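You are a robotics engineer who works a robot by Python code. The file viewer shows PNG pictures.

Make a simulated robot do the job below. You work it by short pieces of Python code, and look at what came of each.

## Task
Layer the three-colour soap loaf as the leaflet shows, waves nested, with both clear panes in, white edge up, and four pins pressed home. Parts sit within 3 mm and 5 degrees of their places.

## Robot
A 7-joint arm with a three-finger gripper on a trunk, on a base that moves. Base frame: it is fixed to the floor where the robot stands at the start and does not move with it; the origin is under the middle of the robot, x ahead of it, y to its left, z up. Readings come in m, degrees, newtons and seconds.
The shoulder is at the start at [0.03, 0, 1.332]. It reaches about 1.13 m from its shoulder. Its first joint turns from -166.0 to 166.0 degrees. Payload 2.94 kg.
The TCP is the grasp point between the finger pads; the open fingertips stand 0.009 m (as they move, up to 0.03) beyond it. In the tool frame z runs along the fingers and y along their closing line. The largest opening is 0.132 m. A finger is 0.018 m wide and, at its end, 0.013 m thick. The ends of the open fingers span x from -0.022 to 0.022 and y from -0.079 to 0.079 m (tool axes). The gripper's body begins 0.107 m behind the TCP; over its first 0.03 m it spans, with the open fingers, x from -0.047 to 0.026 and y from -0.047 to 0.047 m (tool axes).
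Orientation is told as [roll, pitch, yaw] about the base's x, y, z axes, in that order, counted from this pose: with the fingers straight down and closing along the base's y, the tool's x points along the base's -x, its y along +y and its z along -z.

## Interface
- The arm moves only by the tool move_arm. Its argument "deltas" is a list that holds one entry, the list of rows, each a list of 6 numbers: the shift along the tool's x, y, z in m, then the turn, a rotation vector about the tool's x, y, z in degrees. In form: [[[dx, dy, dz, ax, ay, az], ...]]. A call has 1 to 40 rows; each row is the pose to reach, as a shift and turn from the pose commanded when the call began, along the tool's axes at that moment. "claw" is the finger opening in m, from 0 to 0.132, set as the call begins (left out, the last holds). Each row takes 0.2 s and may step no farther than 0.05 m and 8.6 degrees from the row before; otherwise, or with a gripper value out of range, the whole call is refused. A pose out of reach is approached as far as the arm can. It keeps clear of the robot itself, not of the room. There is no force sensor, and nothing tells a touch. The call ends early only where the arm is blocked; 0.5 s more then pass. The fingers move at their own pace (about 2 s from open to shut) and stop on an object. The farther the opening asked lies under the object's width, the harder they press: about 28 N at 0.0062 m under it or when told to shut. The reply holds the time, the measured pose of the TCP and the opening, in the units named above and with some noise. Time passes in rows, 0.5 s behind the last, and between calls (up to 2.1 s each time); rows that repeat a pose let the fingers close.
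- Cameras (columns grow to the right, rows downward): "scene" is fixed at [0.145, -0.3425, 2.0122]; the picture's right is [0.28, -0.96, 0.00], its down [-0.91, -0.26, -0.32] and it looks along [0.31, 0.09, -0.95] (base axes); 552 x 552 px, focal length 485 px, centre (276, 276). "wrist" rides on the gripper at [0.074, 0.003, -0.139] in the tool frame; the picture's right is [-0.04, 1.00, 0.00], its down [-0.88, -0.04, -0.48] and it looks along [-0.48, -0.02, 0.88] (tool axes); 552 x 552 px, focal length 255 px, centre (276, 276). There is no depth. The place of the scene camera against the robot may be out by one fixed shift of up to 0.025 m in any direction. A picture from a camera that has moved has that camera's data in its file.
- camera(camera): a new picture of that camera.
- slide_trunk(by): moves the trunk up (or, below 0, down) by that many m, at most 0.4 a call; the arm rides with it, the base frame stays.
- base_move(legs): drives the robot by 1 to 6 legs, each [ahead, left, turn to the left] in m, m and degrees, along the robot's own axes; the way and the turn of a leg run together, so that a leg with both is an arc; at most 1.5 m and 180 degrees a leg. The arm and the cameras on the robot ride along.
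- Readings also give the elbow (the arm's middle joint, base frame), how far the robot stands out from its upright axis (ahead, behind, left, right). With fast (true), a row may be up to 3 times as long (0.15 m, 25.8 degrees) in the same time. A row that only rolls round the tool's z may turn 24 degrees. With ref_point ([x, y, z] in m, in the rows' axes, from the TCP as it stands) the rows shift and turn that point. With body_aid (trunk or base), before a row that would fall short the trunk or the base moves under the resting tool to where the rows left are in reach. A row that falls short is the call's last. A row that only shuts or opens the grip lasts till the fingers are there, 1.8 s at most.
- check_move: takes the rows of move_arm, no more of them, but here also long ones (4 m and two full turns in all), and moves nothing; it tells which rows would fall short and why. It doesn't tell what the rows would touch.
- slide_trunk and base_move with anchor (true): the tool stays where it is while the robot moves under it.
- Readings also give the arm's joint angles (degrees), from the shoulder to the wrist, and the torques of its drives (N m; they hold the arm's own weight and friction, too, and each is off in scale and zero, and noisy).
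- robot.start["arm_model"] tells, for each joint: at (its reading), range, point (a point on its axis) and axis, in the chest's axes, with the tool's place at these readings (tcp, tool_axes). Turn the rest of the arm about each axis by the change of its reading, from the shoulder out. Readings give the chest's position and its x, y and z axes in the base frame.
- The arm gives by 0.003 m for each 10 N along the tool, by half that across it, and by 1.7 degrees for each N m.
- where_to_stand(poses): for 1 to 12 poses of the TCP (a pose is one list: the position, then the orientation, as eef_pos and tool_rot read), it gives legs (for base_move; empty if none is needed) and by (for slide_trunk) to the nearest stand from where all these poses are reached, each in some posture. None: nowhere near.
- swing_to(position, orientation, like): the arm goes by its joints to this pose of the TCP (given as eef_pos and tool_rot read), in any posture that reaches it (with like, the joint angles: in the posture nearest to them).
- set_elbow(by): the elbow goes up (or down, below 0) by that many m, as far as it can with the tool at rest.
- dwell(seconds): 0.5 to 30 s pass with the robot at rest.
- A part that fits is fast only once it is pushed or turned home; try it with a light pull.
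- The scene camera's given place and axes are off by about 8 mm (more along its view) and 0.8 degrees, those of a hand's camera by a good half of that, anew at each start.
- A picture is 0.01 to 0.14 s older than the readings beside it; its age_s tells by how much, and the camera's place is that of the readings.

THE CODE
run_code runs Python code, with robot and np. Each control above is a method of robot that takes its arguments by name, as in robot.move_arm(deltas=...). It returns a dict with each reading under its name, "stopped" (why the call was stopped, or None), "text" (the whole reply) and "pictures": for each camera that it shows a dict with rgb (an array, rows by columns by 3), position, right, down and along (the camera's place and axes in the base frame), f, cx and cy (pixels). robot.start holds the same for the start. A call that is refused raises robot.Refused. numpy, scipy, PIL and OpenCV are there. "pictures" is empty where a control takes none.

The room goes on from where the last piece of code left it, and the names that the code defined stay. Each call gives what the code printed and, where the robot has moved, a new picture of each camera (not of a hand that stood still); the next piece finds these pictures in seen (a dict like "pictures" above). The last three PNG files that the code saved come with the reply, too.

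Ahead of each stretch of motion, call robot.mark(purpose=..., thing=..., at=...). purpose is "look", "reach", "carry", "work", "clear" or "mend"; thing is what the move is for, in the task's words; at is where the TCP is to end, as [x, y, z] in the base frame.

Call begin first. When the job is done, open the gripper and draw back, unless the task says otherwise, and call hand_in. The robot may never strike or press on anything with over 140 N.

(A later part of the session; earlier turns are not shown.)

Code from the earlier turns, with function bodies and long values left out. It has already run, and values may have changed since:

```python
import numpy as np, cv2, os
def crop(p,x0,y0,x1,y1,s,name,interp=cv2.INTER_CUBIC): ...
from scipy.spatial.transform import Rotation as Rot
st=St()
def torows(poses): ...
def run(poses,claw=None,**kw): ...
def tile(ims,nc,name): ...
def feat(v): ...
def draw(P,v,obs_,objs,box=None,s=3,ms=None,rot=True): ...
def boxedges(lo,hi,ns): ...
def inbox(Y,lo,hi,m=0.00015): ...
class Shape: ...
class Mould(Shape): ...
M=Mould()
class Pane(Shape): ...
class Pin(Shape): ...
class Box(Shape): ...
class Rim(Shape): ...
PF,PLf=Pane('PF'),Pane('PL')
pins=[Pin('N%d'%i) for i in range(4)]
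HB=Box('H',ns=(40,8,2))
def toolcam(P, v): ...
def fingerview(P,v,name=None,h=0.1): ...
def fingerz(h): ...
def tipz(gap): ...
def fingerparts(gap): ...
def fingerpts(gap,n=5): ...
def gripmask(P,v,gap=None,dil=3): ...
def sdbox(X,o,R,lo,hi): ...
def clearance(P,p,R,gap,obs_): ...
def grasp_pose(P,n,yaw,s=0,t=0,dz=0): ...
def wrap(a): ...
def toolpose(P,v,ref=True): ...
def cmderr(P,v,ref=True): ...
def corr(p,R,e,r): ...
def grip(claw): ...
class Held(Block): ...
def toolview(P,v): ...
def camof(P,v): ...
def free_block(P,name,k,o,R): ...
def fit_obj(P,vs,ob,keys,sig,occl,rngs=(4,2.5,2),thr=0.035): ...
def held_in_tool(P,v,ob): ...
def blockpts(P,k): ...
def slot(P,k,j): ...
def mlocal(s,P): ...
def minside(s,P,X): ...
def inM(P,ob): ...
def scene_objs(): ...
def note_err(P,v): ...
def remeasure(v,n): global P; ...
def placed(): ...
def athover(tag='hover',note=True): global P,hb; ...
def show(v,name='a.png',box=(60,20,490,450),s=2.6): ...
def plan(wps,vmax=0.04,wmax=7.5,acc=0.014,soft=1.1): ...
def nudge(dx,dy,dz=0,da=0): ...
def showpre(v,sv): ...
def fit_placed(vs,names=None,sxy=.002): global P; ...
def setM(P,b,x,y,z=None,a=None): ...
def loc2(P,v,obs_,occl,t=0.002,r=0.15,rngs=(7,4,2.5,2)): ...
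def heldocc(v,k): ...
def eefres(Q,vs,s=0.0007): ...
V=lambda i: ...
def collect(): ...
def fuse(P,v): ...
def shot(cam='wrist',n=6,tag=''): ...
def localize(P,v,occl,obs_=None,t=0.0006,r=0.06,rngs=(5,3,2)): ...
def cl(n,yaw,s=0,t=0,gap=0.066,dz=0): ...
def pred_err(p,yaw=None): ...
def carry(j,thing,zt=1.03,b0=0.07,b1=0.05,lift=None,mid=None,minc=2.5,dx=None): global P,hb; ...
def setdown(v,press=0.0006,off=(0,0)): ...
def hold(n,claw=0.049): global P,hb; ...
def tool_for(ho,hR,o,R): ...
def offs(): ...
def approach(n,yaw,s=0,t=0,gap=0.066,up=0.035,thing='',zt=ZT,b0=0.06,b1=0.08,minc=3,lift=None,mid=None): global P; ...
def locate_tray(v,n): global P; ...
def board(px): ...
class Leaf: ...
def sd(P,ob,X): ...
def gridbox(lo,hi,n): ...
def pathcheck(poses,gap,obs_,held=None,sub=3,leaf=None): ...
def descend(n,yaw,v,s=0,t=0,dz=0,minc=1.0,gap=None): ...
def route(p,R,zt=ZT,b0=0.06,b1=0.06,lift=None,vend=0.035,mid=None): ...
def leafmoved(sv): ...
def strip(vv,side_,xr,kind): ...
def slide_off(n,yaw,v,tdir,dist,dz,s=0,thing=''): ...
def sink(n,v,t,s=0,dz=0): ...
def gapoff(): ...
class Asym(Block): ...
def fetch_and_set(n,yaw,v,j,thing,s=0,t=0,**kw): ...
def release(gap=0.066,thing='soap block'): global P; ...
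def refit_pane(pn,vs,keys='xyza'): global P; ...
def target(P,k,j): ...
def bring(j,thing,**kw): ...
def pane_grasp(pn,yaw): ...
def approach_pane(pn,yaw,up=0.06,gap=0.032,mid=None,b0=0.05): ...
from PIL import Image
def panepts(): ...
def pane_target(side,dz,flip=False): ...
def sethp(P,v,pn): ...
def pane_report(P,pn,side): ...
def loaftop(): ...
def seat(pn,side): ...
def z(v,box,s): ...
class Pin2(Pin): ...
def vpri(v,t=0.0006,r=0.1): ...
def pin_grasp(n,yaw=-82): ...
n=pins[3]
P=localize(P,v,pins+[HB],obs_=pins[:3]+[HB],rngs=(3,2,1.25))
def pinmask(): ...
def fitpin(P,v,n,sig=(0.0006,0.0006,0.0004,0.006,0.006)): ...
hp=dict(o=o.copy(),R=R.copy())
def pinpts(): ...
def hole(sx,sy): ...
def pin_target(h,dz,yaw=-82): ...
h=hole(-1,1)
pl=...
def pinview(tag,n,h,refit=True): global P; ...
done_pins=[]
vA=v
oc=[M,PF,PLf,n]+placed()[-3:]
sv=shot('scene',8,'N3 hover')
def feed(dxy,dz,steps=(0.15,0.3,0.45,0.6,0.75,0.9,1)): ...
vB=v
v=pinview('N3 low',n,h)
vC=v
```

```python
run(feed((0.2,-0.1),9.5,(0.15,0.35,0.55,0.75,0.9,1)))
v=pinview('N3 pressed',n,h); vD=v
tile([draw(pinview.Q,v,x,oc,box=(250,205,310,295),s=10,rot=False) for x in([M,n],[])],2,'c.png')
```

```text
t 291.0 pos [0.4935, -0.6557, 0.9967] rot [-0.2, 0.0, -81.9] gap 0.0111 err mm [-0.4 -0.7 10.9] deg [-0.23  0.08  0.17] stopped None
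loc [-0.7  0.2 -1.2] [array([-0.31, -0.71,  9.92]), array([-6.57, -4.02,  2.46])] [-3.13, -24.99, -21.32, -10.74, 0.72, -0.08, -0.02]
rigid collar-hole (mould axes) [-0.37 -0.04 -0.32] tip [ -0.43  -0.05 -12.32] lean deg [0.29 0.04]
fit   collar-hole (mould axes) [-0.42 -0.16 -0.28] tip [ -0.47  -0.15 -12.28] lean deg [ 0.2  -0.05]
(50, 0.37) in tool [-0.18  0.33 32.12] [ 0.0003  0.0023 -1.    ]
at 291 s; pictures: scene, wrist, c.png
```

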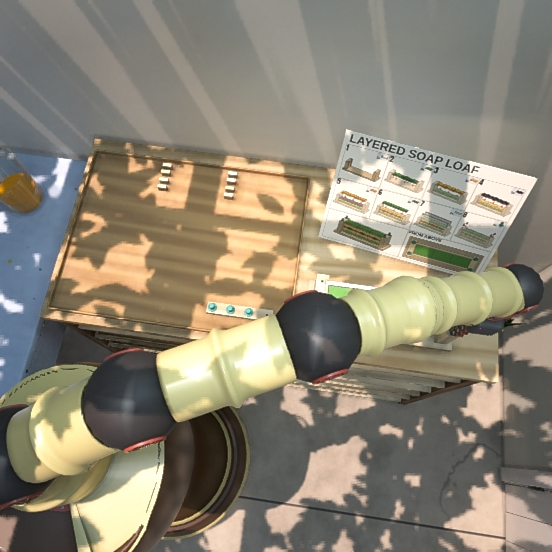

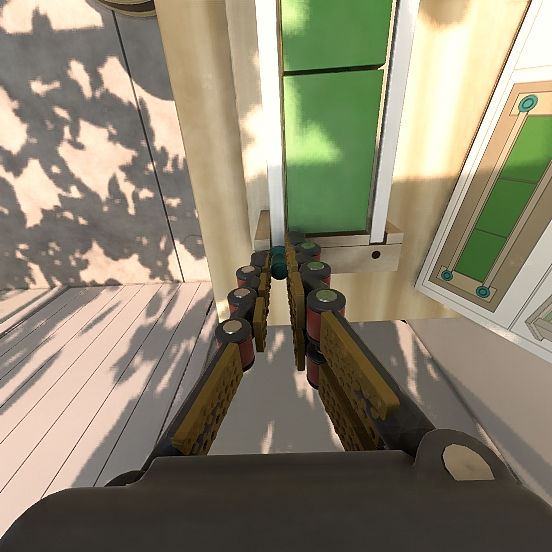

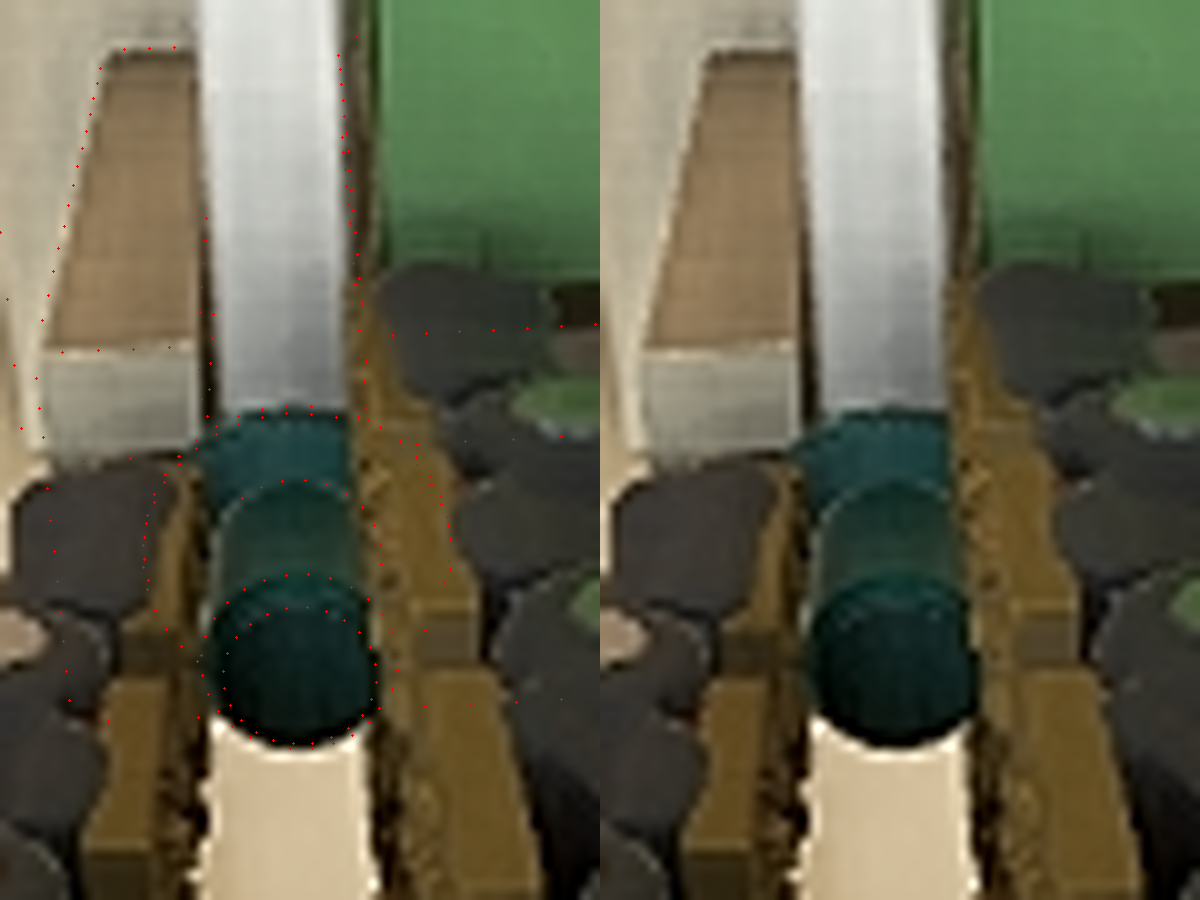

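```python
run(feed((0.2,0.0),3.2,(0.4,0.8,1)))
v=pinview('N3 pressed2',n,h); vE=v
tile([draw(pinview.Q,v,x,oc,box=(250,205,310,295),s=10,rot=False) for x in([M,n],[])],2,'c.png')
def shiftof(a,b,box):
    x0,y0,x1,y1=box
    f=lambda v:cv2.cvtColor(v['rgb'],cv2.COLOR_RGB2GRAY)[y0:y1,x0:x1].astype(np.float32)
    W=np.eye(2,3,dtype=np.float32); cc,W=cv2.findTransformECC(f(a),f(b),W,cv2.MOTION_TRANSLATION,(3,100,1e-6),None,3)
    return np.round(W[:,2],2)
for a,b in((vB,vC),(vC,vD),(vD,vE)): print('post shift px',shiftof(a,b,(345,222,410,280)),'pin',shiftof(a,b,(272,250,286,284)))
```

```text
t 291.7 pos [0.4936, -0.6558, 0.9966] rot [-0.1, -0.1, -82.1] gap 0.0111 err mm [-0.3 -1.  14. ] deg [-0.31 -0.04 -0.03] stopped None
loc [-0.7  0.2 -1.2] [array([-0.19, -0.96, 13.07]), array([-5.99, -2.41,  2.35])] [-2.82, -22.76, -20.11, -10.58, 0.85, -0.74, -0.06]
rigid collar-hole (mould axes) [-0.41 -0.08 -0.37] tip [ -0.46  -0.07 -12.37] lean deg [ 0.24 -0.05]
fit   collar-hole (mould axes) [-0.55 -0.22 -0.32] tip [ -0.6   -0.2  -12.32] lean deg [ 0.22 -0.1 ]
(52, 0.38) in tool [-0.27  0.35 32.12] [ 0.0014  0.0016 -0.9999]
post shift px [1.65 1.71] pin [0.   0.01]
post shift px [2.87 2.78] pin [-0.03 -0.01]
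post shift px [0.06 0.06] pin [-0.01  0.01]
at 292 s; pictures: scene, wrist, c.png
```

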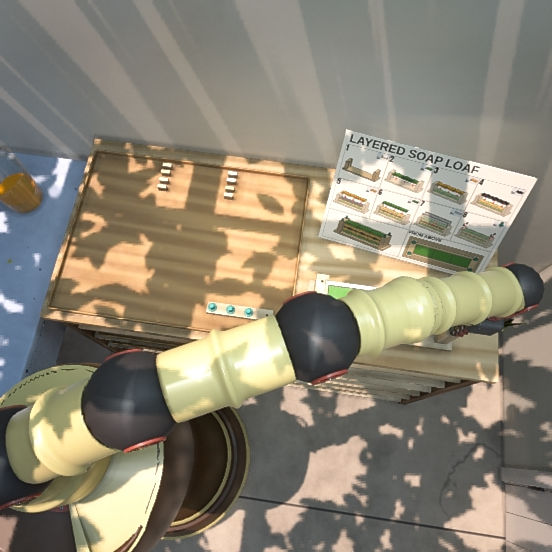

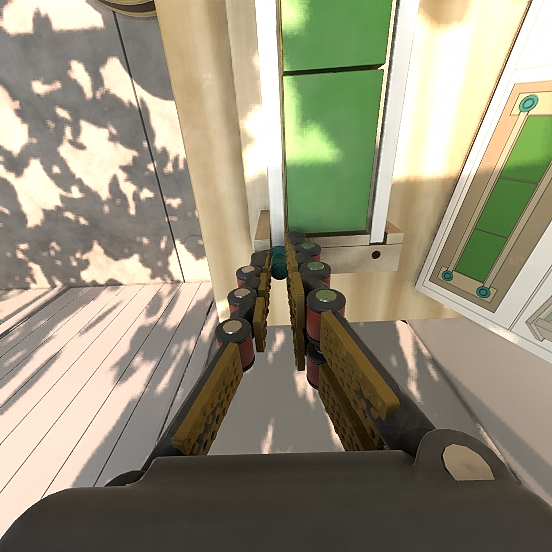

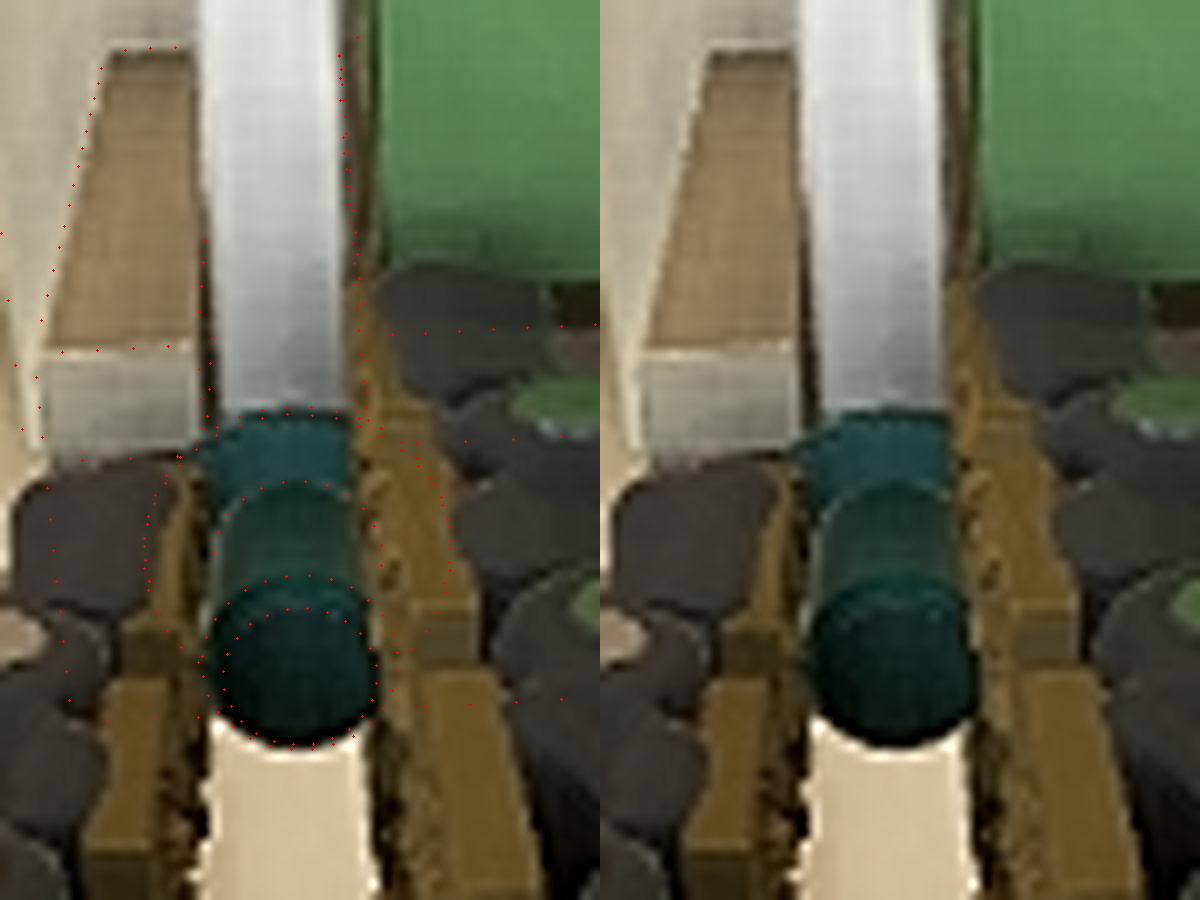

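```python
run(feed((0.,0.0),-14.0,(0.25,0.55,0.8,0.93,1)))
v=pinview('N3 pull',n,h); vF=v
print('post shift px',shiftof(vE,vF,(345,222,410,280)),'pin',shiftof(vE,vF,(272,250,286,284)))
tile([draw(pinview.Q,v,x,oc,box=(250,205,310,295),s=10,rot=False) for x in([M,n],[])],2,'c.png')
```

```text
t 292.8 pos [0.4937, -0.6557, 0.9968] rot [-0.1, -0.1, -82.1] gap 0.0111 err mm [-0.2 -0.9  0.2] deg [-0.31 -0.04 -0.03] stopped None
loc [-0.7 -0.  -0.8] [array([-0.21, -0.86, -0.73]), array([-5.05, -1.24,  3.17])] [-3.48, -34.98, -32.15, -18.05, 0.79, 1.1, -0.01]
rigid collar-hole (mould axes) [-0.28 -0.04 -0.17] tip [ -0.31  -0.02 -12.17] lean deg [ 0.18 -0.11]
fit   collar-hole (mould axes) [-0.34 -0.16 -0.13] tip [ -0.37  -0.12 -12.13] lean deg [ 0.14 -0.17]
(51, 0.4) in tool [-0.19  0.33 32.12] [ 0.0011  0.0019 -1.    ]
post shift px [-0.04  0.  ] pin [0.02 0.03]
at 293 s; pictures: scene, wrist, c.png
```

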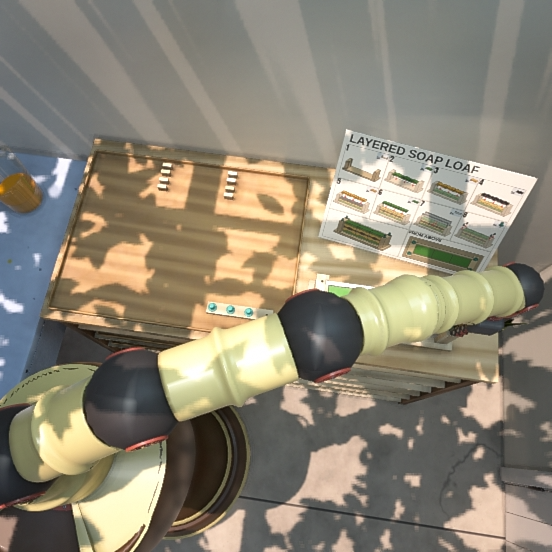

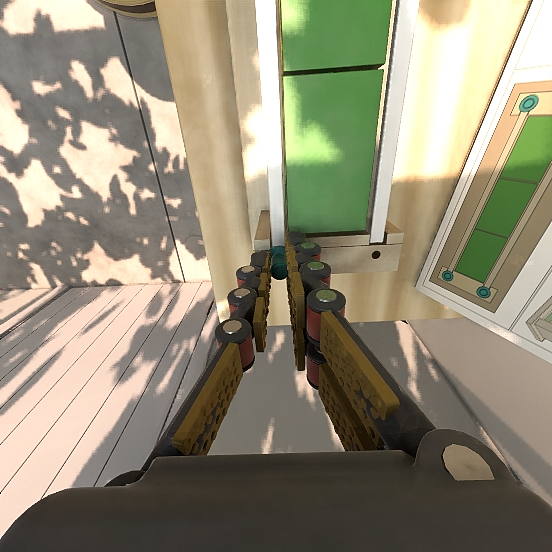

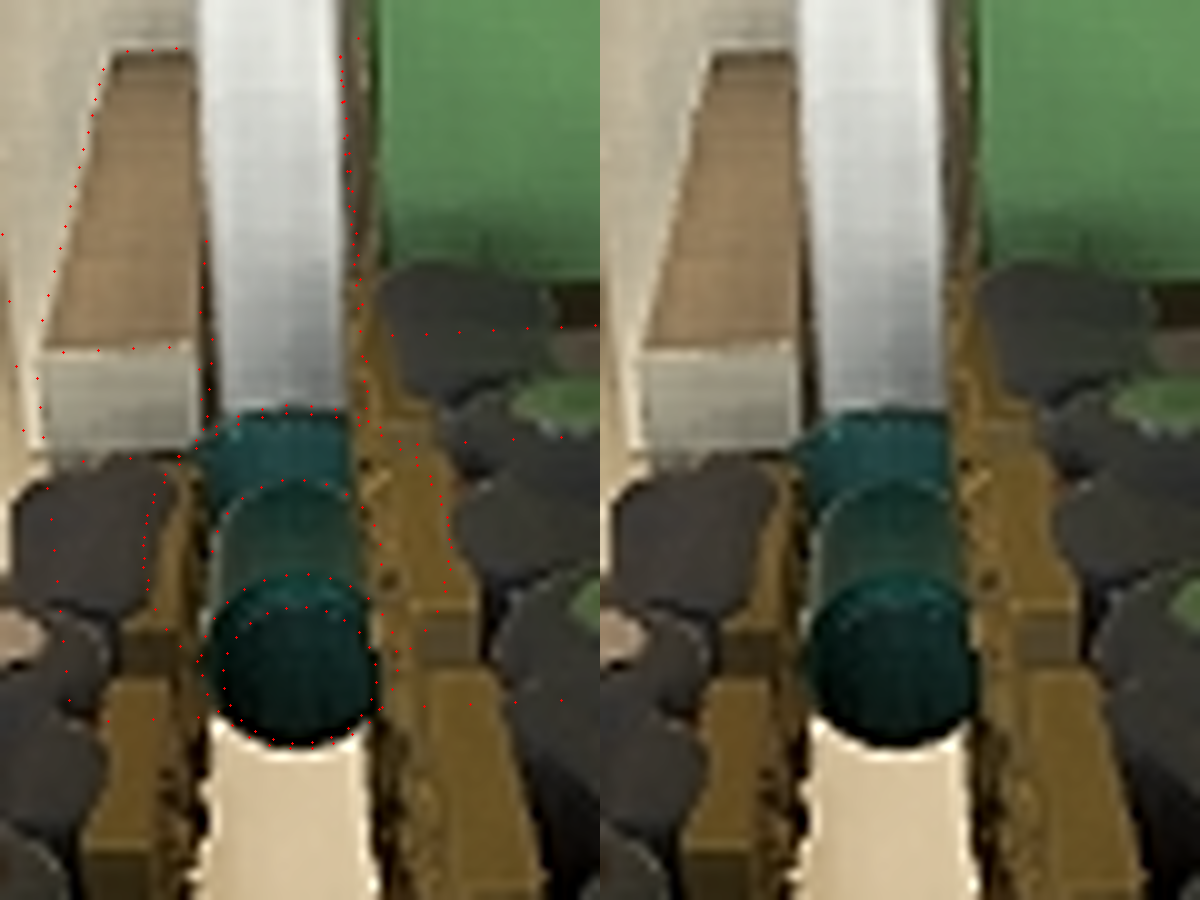

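```python
def setpin(n,h): P.update({n.name+'x':h[0],n.name+'y':h[1],n.name+'z':h[2],n.name+'r':0.,n.name+'p':0.})
def next_pin(n_old,h,n):
    global P
    setpin(n_old,h); 
    if n_old not in done_pins: done_pins.append(n_old)
    robot.mark(purpose='clear',thing='pin',at=[float(x) for x in st.p+[0,0,0.04]])
    grip(0.026); assert st.last['finger_gap']>0.022
    v=shot('wrist',6,n_old.name+' released'); v['mask']=gripmask(P,v,dil=2); next_pin.rel=v
    g,Rg=pin_grasp(n)
    p,Rc_=corr(g+[0,0,0.03],Rg,*pred_err(g,-82))
    pl=plan([(np.r_[st.p[:2],1.042],st.R,0.022,0.035),(np.r_[p[:2],1.036],Rc_,0.05),(p,Rc_,0,0.035)],vmax=0.046,wmax=8)
    ck=pathcheck(pl,0.026,scene_objs()); ck2=pathcheck(pl[3:],0.026,[M]+done_pins) if False else None
    print(len(pl),ck); assert ck[0][0]>0.3
    t_=robot.check_move(deltas=[torows(pl)])['text']; assert t_.startswith('every'),t_
    robot.mark(purpose='reach',thing='pin',at=[float(x) for x in g])
    run(pl)
    v=shot('wrist',8,n.name+' pre'); v['mask']=gripmask(P,v,dil=2)
    rest=[x for x in pins if x not in done_pins]
    P=localize(P,v,rest+[HB,M],obs_=rest+[HB,M],rngs=(4,2,1.25)); print(localize.d,[np.round(x*1000,2) for x in cmderr(P,v)])
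    o,R=held_in_tool(P,v,n); print('pin in tool',o*1000)
    Image.fromarray(draw(P,v,rest+[HB],rest+[HB],box=(220,110,340,320),s=5,rot=False)).save('a.png')
    sv=shot('scene',6,n.name+' pre'); print(leafmoved(sv)); crop(sv,280,240,480,360,5,'b.png')
    return v
vN=next_pin(pins[3],h,pins[2]); n=pins[2]
```

```text
t 293.8 pos [0.4924, -0.6546, 0.9986] rot [-0.2, 0.0, -82.1] gap 0.026 err mm [-1.5  0.2  2. ] deg [-0.23  0.08 -0.03] stopped None
leaflet clearance (176.5, 'leaflet', 0)
18 [(5.4, 'N3', 0), (8.4, 'mould', 0), (12.3, 'G5cm', 0), (12.9, 'PF', 0)]
t 298.2 pos [0.4183, -0.1919, 0.941] rot [-0.2, 0.0, -82.1] gap 0.026 err mm [-2.2  1.8  2.1] deg [-0.18 -0.04  0.03] stopped None
[ 0.4 -0.7 -0.5] [array([-0.92,  1.06,  2.18]), array([-4.26, -1.85,  3.57])]
pin in tool [-0.4136  0.5915 62.4023]
(array([-0.01,  0.  ]), array([0.01, 0.  ]))
at 298 s; pictures: scene, wrist, a.png, b.png
```

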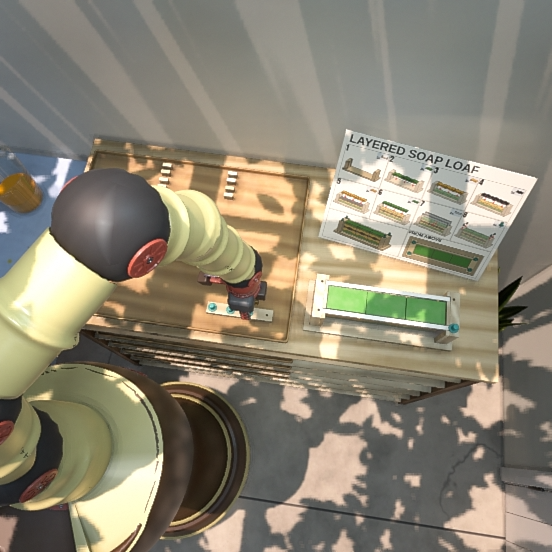

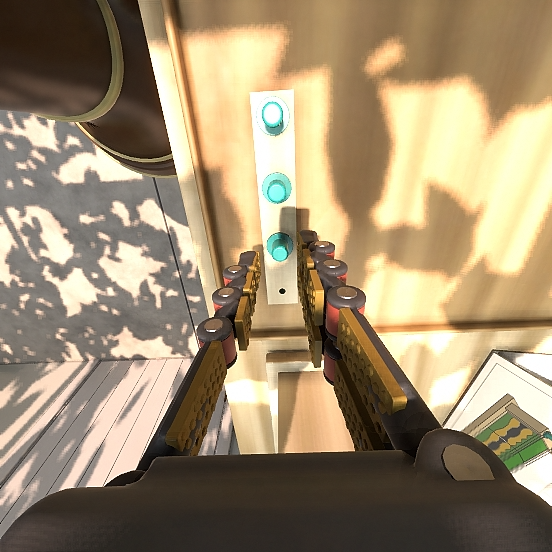

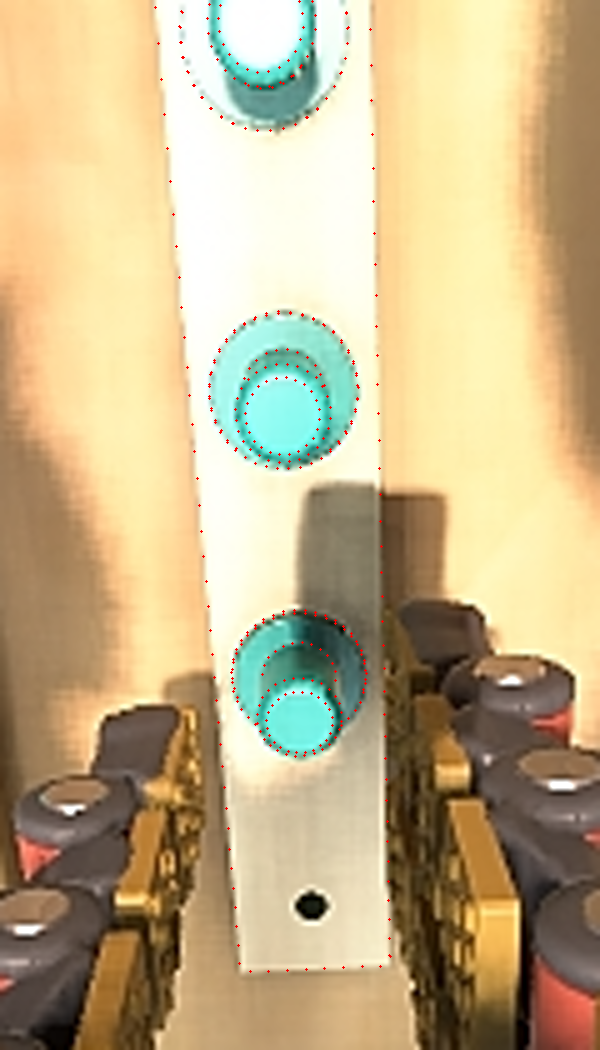

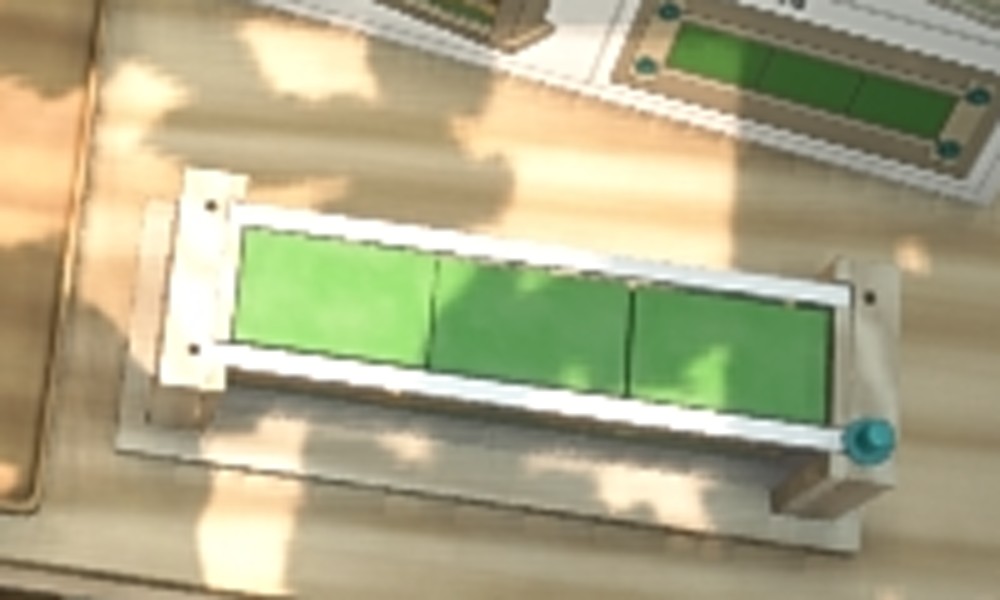

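```python
def take_pin(n,vN):
    global P,hp
    g,Rg=pin_grasp(n); g=g+Rg@[0.0002,0.0002,0]
    e,r=note_err(P,vN); ep,rp=pred_err(g,-82)
    p,R=corr(g,Rg,0.6*e+0.4*ep,0.6*r+0.4*rp)
    pl=plan([(p,R,0,0.015)]); ck=pathcheck(pl,0.026,scene_objs()); print(len(pl),ck); assert ck[0][0]>1
    run(pl)
    rest=[x for x in pins if x not in done_pins]
    v=shot('wrist',8,n.name+' at grasp'); v['mask']=gripmask(P,v,dil=2)
    P=localize(P,v,rest+[HB],obs_=rest+[HB],rngs=(3,2,1.25)); print(localize.d,[np.round(x*1000,2) for x in note_err(P,v)])
    o,R=held_in_tool(P,v,n); print('pin in tool',o*1000,R[:,2].round(4))
    assert abs(o[0])<0.002 and abs(o[1])<0.002 and 0.0308<o[2]<0.034
    run([(st.p+st.R@[o[0]+0.0002,o[1]-0.0002,0],st.R)]*2,0.002)
    v=shot('wrist',8,n.name+' gripped'); v['mask']=gripmask(P,v,dil=1)
    P=localize(P,v,rest+[HB],obs_=rest+[HB],rngs=(3,2,1.25)); print(localize.d,[np.round(x*1000,2) for x in cmderr(P,v)])
    Q=fitpin(P,v,n); o,R=held_in_tool(Q,v,n); print(fit_obj.q,o*1000,R[:,2].round(4))
    hp=dict(o=o.copy(),R=R.copy())
    tile([draw(Q,v,x,[n],box=(250,225,310,295),s=10,rot=False) for x in([n],[])],2,'a.png')
    return v
vG=take_pin(n,vN)
```

```text
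leaflet clearance (235.8, 'leaflet', 4)
5 [(2.4, 'H', 4), (5.4, 'N2', 1), (17.1, 'N1', 1), (30.6, 'rim', 4)]
t 299.7 pos [0.42, -0.1942, 0.9095] rot [-0.2, 0.0, -82.1] gap 0.026 err mm [-0.8 -0.4  0.7] deg [-0.24  0.05  0.08] stopped None
[-0.6  0.3  0. ] [array([-0.64,  0.34,  1.44]), array([-3.71, -0.05,  4.14])]
pin in tool [ 0.3681  0.1317 31.5869] [ 0.0004 -0.0026 -0.9999]
t 301.2 pos [0.4201, -0.194, 0.9096] rot [0.1, 0.1, -82.0] gap 0.0109 err mm [-0.5 -0.7  0.8] deg [-0.1  -0.24  0.18] stopped None
[-0.3  0.3  0.3] [array([-0.37,  0.05,  1.34]), array([-3.3 , -7.82,  4.46])]
(54, 0.44) [-0.122  -0.2711 31.4304] [ 0.0004  0.0048 -1.    ]
at 301 s; pictures: scene, wrist, a.png
```

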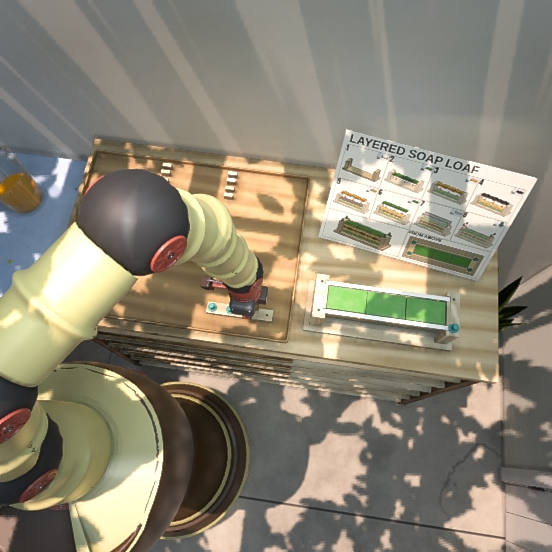

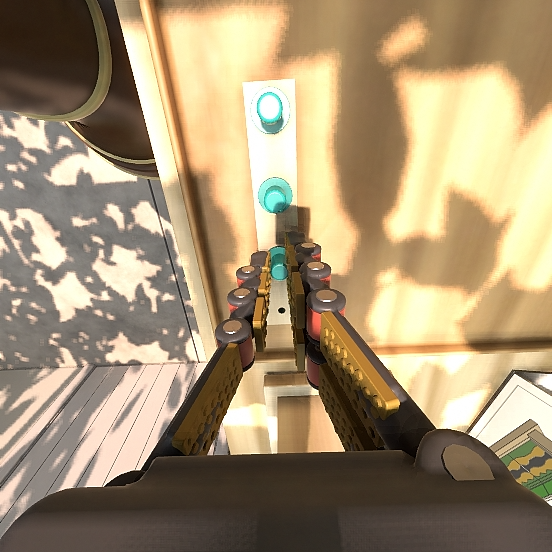

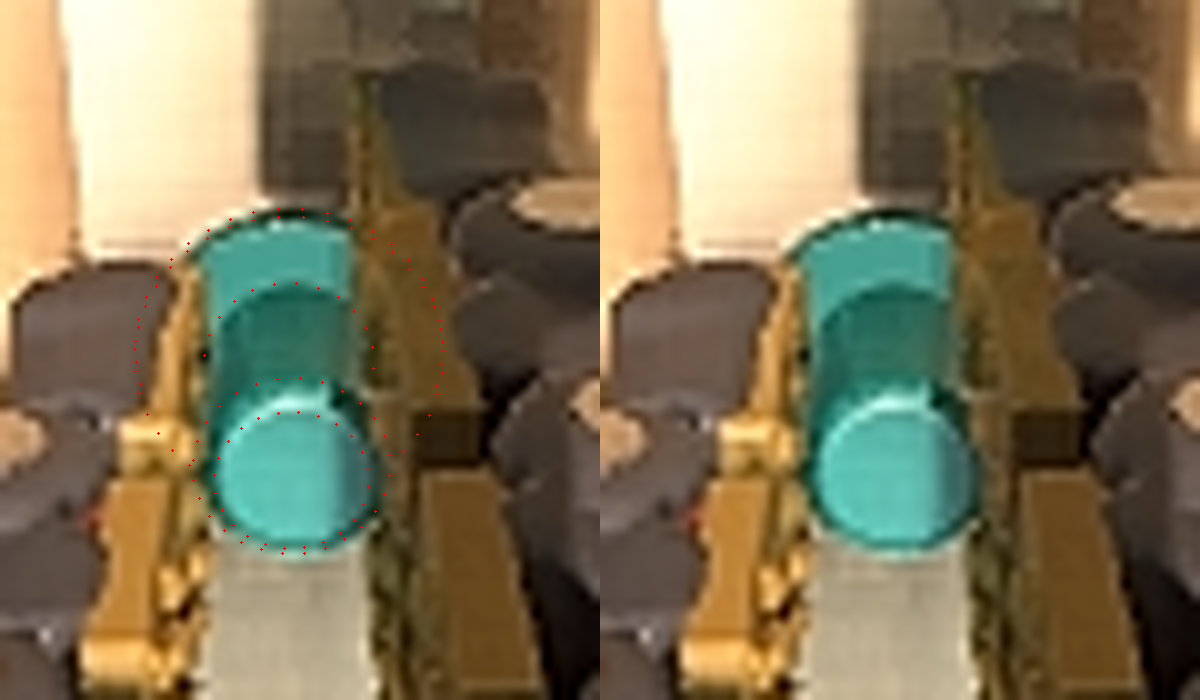

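```python
def carry_pin(n,h):
    global oc
    pt,Rt=pin_target(h,0.0158)
    e,r=pred_err(pt,-82); print(e*1000,r*1000)
    p,R=corr(pt,Rt,e,r)
    pl=plan([(st.p+[0,0,0.02],st.R,0.004,0.010),(np.r_[st.p[:2],1.042],st.R,0.04,0.04),(np.r_[p[:2],1.04],R,0.02,0.045),(p,R,0,0.02)],vmax=0.045,acc=0.012)
    ck=pathcheck(pl,0.011,[x for x in scene_objs() if x is not n and x is not HB],pinpts()); print(len(pl),ck); assert ck[0][0]>2
    t_=robot.check_move(deltas=[torows(pl)])['text']; assert t_.startswith('every'),t_
    robot.mark(purpose='carry',thing='pin',at=[float(x) for x in pin_target(h,0.0)[0]])
    run(pl)
    v=pinview(n.name+' hover',n,h); note_err(P,v)
    oc=[M,PF,PLf,n]+placed()[-3:]+done_pins
    return v
hp['o'][1]=0.0001; hp['R']=Rot.from_rotvec([np.pi,0,0]).as_matrix()
h=hole(-1,-1)
vA=carry_pin(n,h); v=vA
Image.fromarray(draw(pinview.Q,v,oc,oc,box=(140,130,350,310),s=5.5,rot=False)).save('a.png')
tile([draw(pinview.Q,v,x,oc,box=(250,205,310,295),s=10,rot=False) for x in([M,n],[])],2,'c.png')
```

```text
[-0.5455  0.4129  2.5379] [-2.2075 -3.3238  2.3518]
leaflet clearance (128.5, 'leaflet', 19)
20 [(2.8, 'mould', 19), (7.2, 'PL', 19), (15.0, 'N1', 1), (17.1, 'G5cm', 19)]
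t 306.2 pos [0.5617, -0.6456, 1.0105] rot [0.1, 0.1, -82.0] gap 0.0106 err mm [-0.7  0.5  2. ] deg [-0.01 -0.28  0.13] stopped None
loc [ 0.2 -0.1 -0.7] [array([-0.19,  0.14,  1.68]), array([-0.81, -7.52,  3.04])] [-1.05, -33.45, -31.54, -18.02, 0.0, 0.3, -0.06]
rigid collar-hole (mould axes) [-0.3  -0.46 14.94] tip [-0.29 -0.51  2.94] lean deg [-0.04  0.25]
fit   collar-hole (mould axes) [-0.49 -0.68 14.94] tip [-0.54 -0.72  2.94] lean deg [0.21 0.23]
(50, 0.41) in tool [-0.32  0.32 31.44] [ 0.0045  0.0003 -1.    ]
at 306 s; pictures: scene, wrist, a.png, c.png
```

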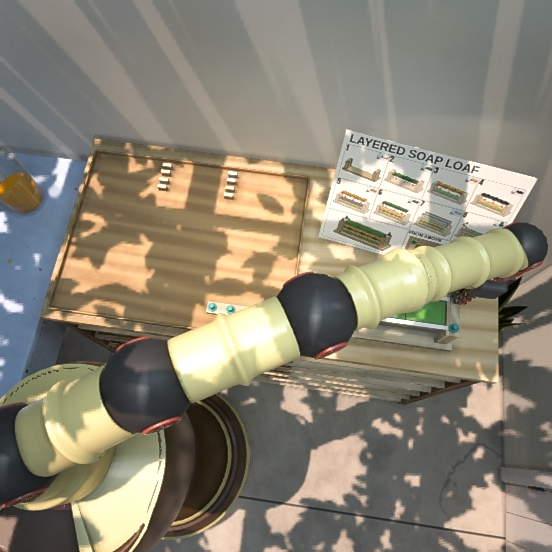

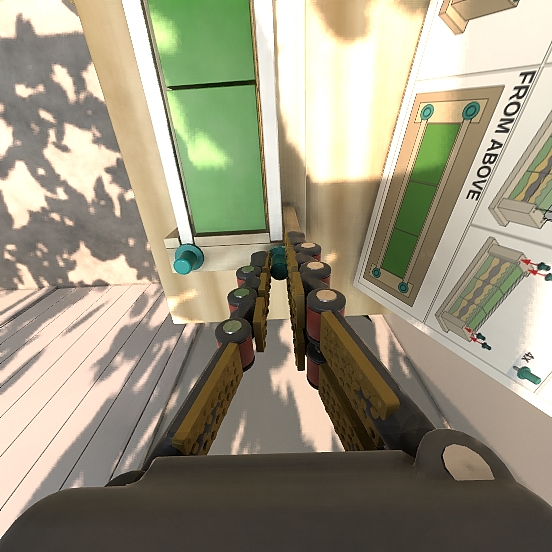

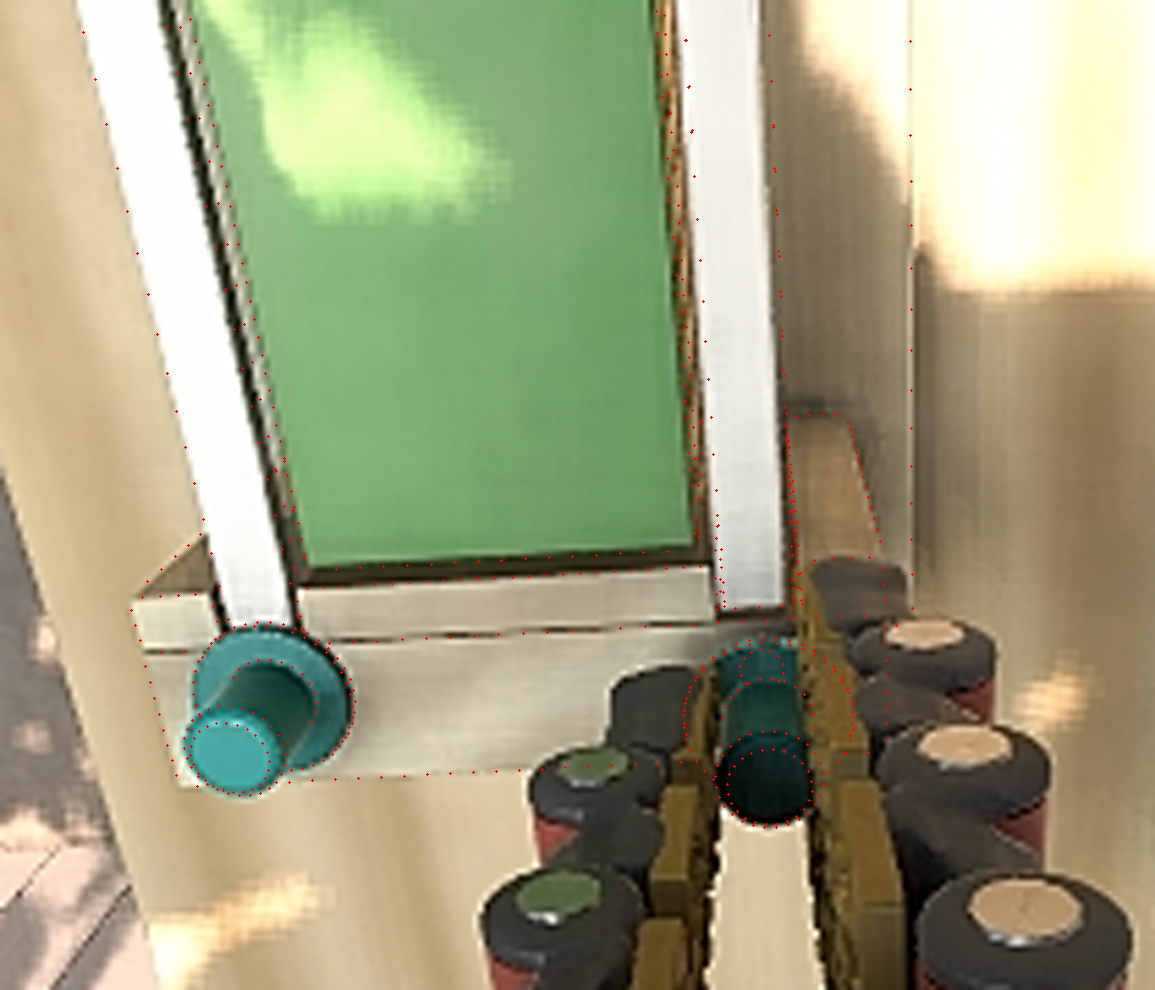

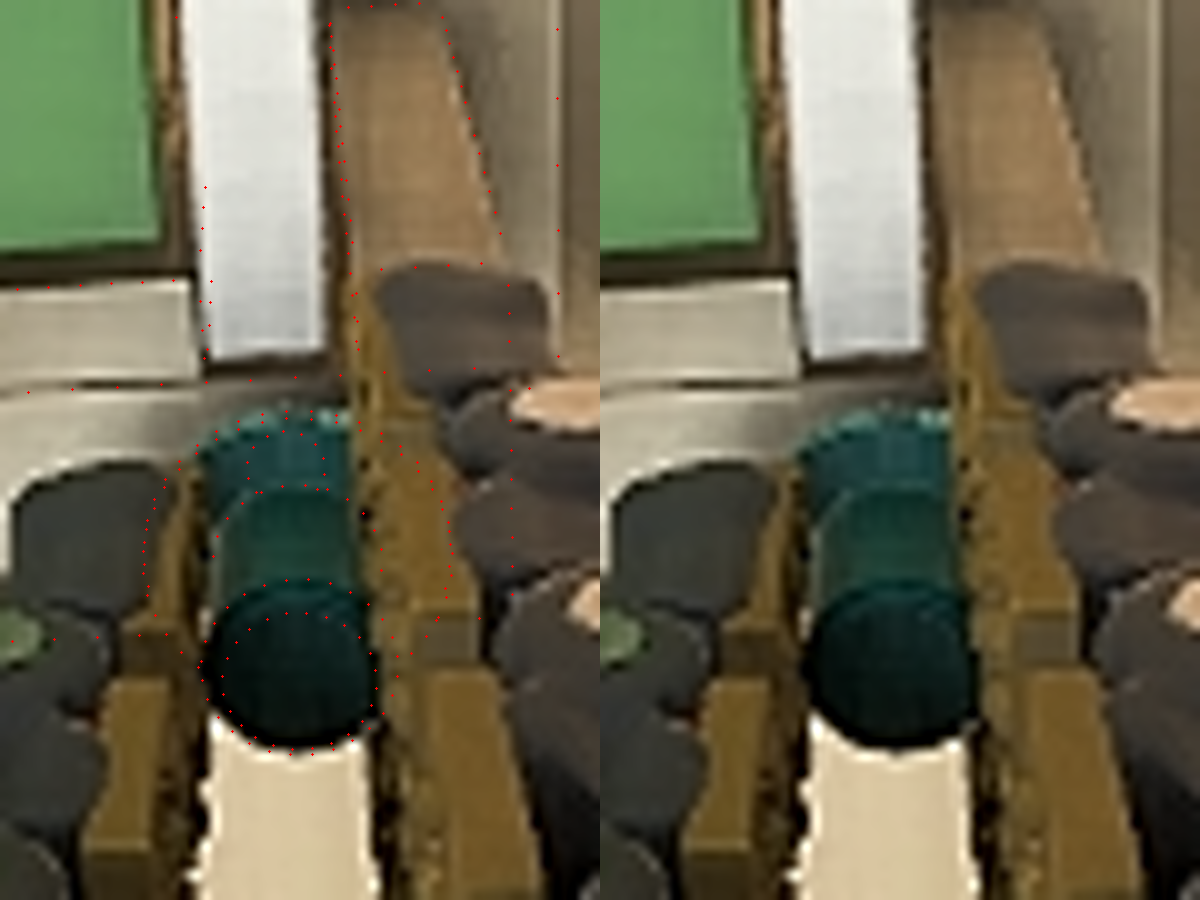

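```python
hp['o'][:2]=[-0.0002,0.00025]
robot.mark(purpose='work',thing='pin',at=[float(x) for x in pin_target(h,0.0)[0]])
run(feed((0.5,0.35),10.5,(0.12,0.26,0.42,0.6,0.78,0.92,1)))
v=pinview('N2 half',n,h); vB=v
tile([draw(pinview.Q,v,x,oc,box=(250,205,310,295),s=10,rot=False) for x in([M,n],[])],2,'c.png')
```

```text
t 308.0 pos [0.5605, -0.6465, 1.0017] rot [0.1, -0.1, -82.0] gap 0.0106 err mm [-1.5 -0.8  3.7] deg [-0.21 -0.3   0.13] stopped None
loc [ 0.1 -0.  -0.8] [array([-0.48, -0.49,  3.68]), array([-2.93, -7.48,  1.1 ])] [-2.27, -31.53, -27.89, -15.85, 0.4, 0.62, -0.11]
rigid collar-hole (mould axes) [-0.53  0.13  6.44] tip [-0.54  0.09 -5.56] lean deg [0.07 0.23]
fit   collar-hole (mould axes) [-0.64  0.06  6.43] tip [-0.71  0.01 -5.57] lean deg [0.3  0.21]
(52, 0.36) in tool [-0.32  0.33 31.44] [ 0.0039  0.0004 -1.    ]
at 308 s; pictures: scene, wrist, c.png
```

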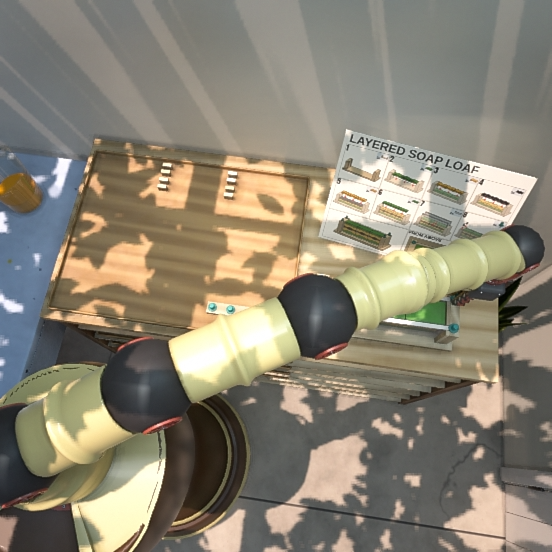

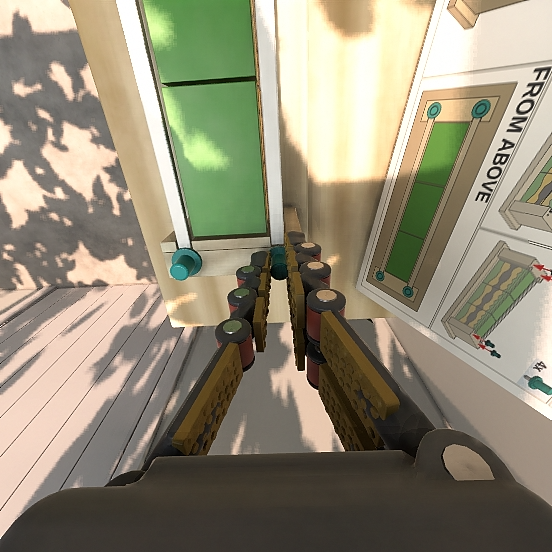

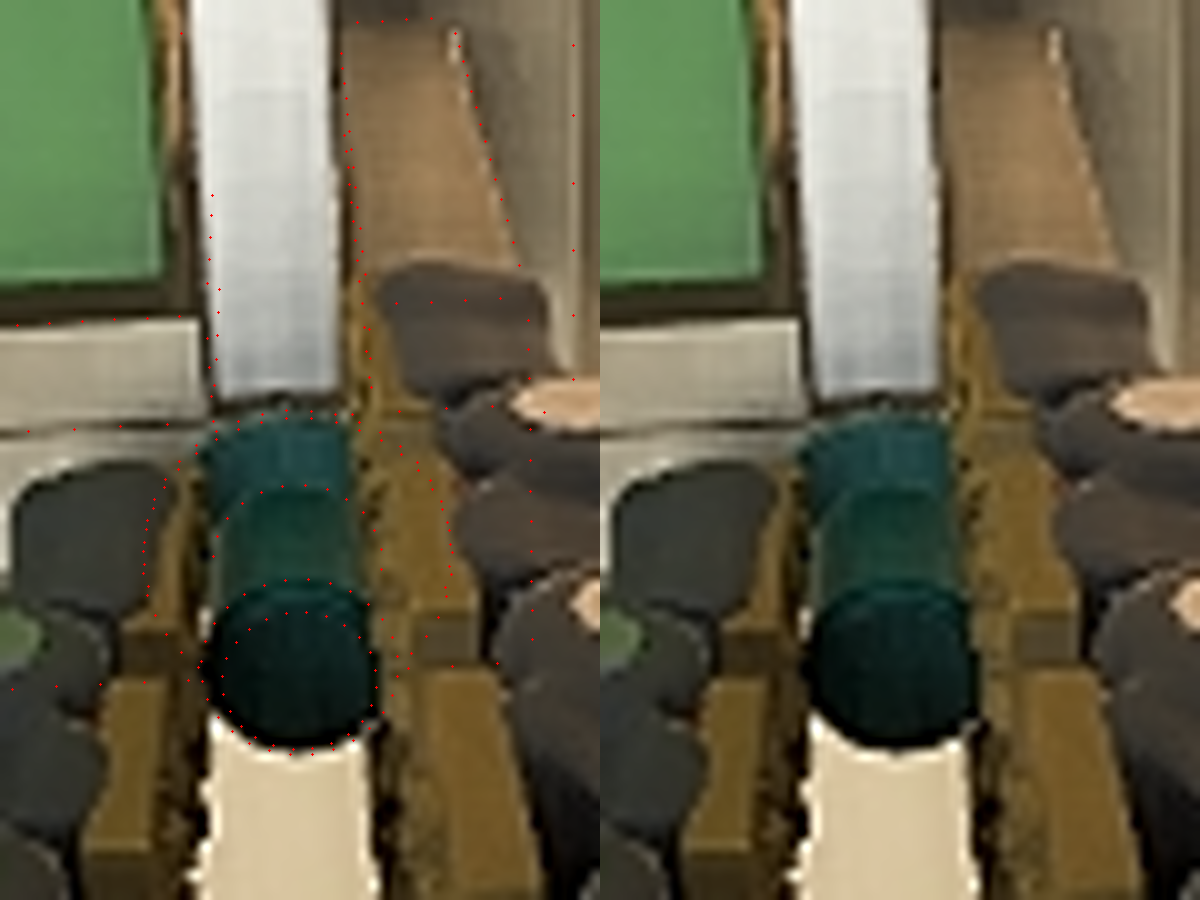

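```python
def press_pull(n,h,vB,dxy,box):
    mo,mR=M.frame(P); hz=(n.frame(P)[0]-h)[2]*1000; ez=cmderr(P,vB)[0][2]*1000
    dz=hz+0.3+12.5-ez; print('press',dz)
    run(feed(dxy,dz,(0.12,0.28,0.46,0.64,0.8,0.92,1)))
    v=pinview(n.name+' pressed',n,h); hz=(n.frame(P)[0]-h)[2]*1000; ez=cmderr(P,v)[0][2]*1000
    tile([draw(pinview.Q,v,x,oc,box=(250,205,310,295),s=10,rot=False) for x in([M,n],[])],2,'c.png')
    assert hz<0.6,hz
    run(feed((0,0),-(ez+1.0),(0.25,0.55,0.8,0.93,1)))
    w=pinview(n.name+' pull',n,h)
    print('post shift px',shiftof(v,w,box),'pin',shiftof(v,w,(272,250,286,284)))
    tile([draw(pinview.Q,w,x,oc,box=(250,205,310,295),s=10,rot=False) for x in([M,n],[])],2,'d.png')
    return v,w
vE,vF=press_pull(n,h,vB,(0.6,-0.1),(155,222,230,285))
```

```text
press 15.562942153430205
t 309.8 pos [0.5605, -0.647, 0.9957] rot [0.1, -0.1, -82.0] gap 0.0106 err mm [-1.5 -1.9 13.2] deg [-0.21 -0.3   0.13] stopped None
loc [ 0.1 -0.1 -0.4] [array([-0.44, -0.95, 12.58]), array([-3.05, -9.1 ,  3.06])] [-2.09, -24.87, -19.92, -10.3, 0.63, -0.86, -0.07]
rigid collar-hole (mould axes) [-0.39  0.01 -0.22] tip [ -0.41  -0.06 -12.22] lean deg [0.1  0.32]
fit   collar-hole (mould axes) [-0.32 -0.   -0.22] tip [ -0.36  -0.06 -12.22] lean deg [0.15 0.26]
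(55, 0.38) in tool [-0.13  0.26 31.43] [ 0.0011  0.001  -1.0001]
t 310.8 pos [0.5606, -0.6469, 0.9958] rot [-0.2, -0.2, -82.0] gap 0.0106 err mm [-1.4 -1.8 -0.2] deg [-0.35 -0.02  0.13] stopped None
loc [ 0.1  0.4 -0.9] [array([-0.35, -1.08, -0.83]), array([-5.99, -4.86,  3.26])] [-2.53, -34.61, -31.4, -17.22, 0.88, 1.77, -0.09]
rigid collar-hole (mould axes) [-0.61  0.08 -0.05] tip [ -0.66   0.07 -12.05] lean deg [0.22 0.06]
fit   collar-hole (mould axes) [-0.57  0.11 -0.05] tip [ -0.64   0.1  -12.05] lean deg [0.31 0.04]
(55, 0.38) in tool [-0.16  0.22 31.43] [ 0.0015  0.0003 -1.    ]
post shift px [ 0.23 -0.17] pin [0.03 0.03]
at 311 s; pictures: scene, wrist, c.png, d.png
```

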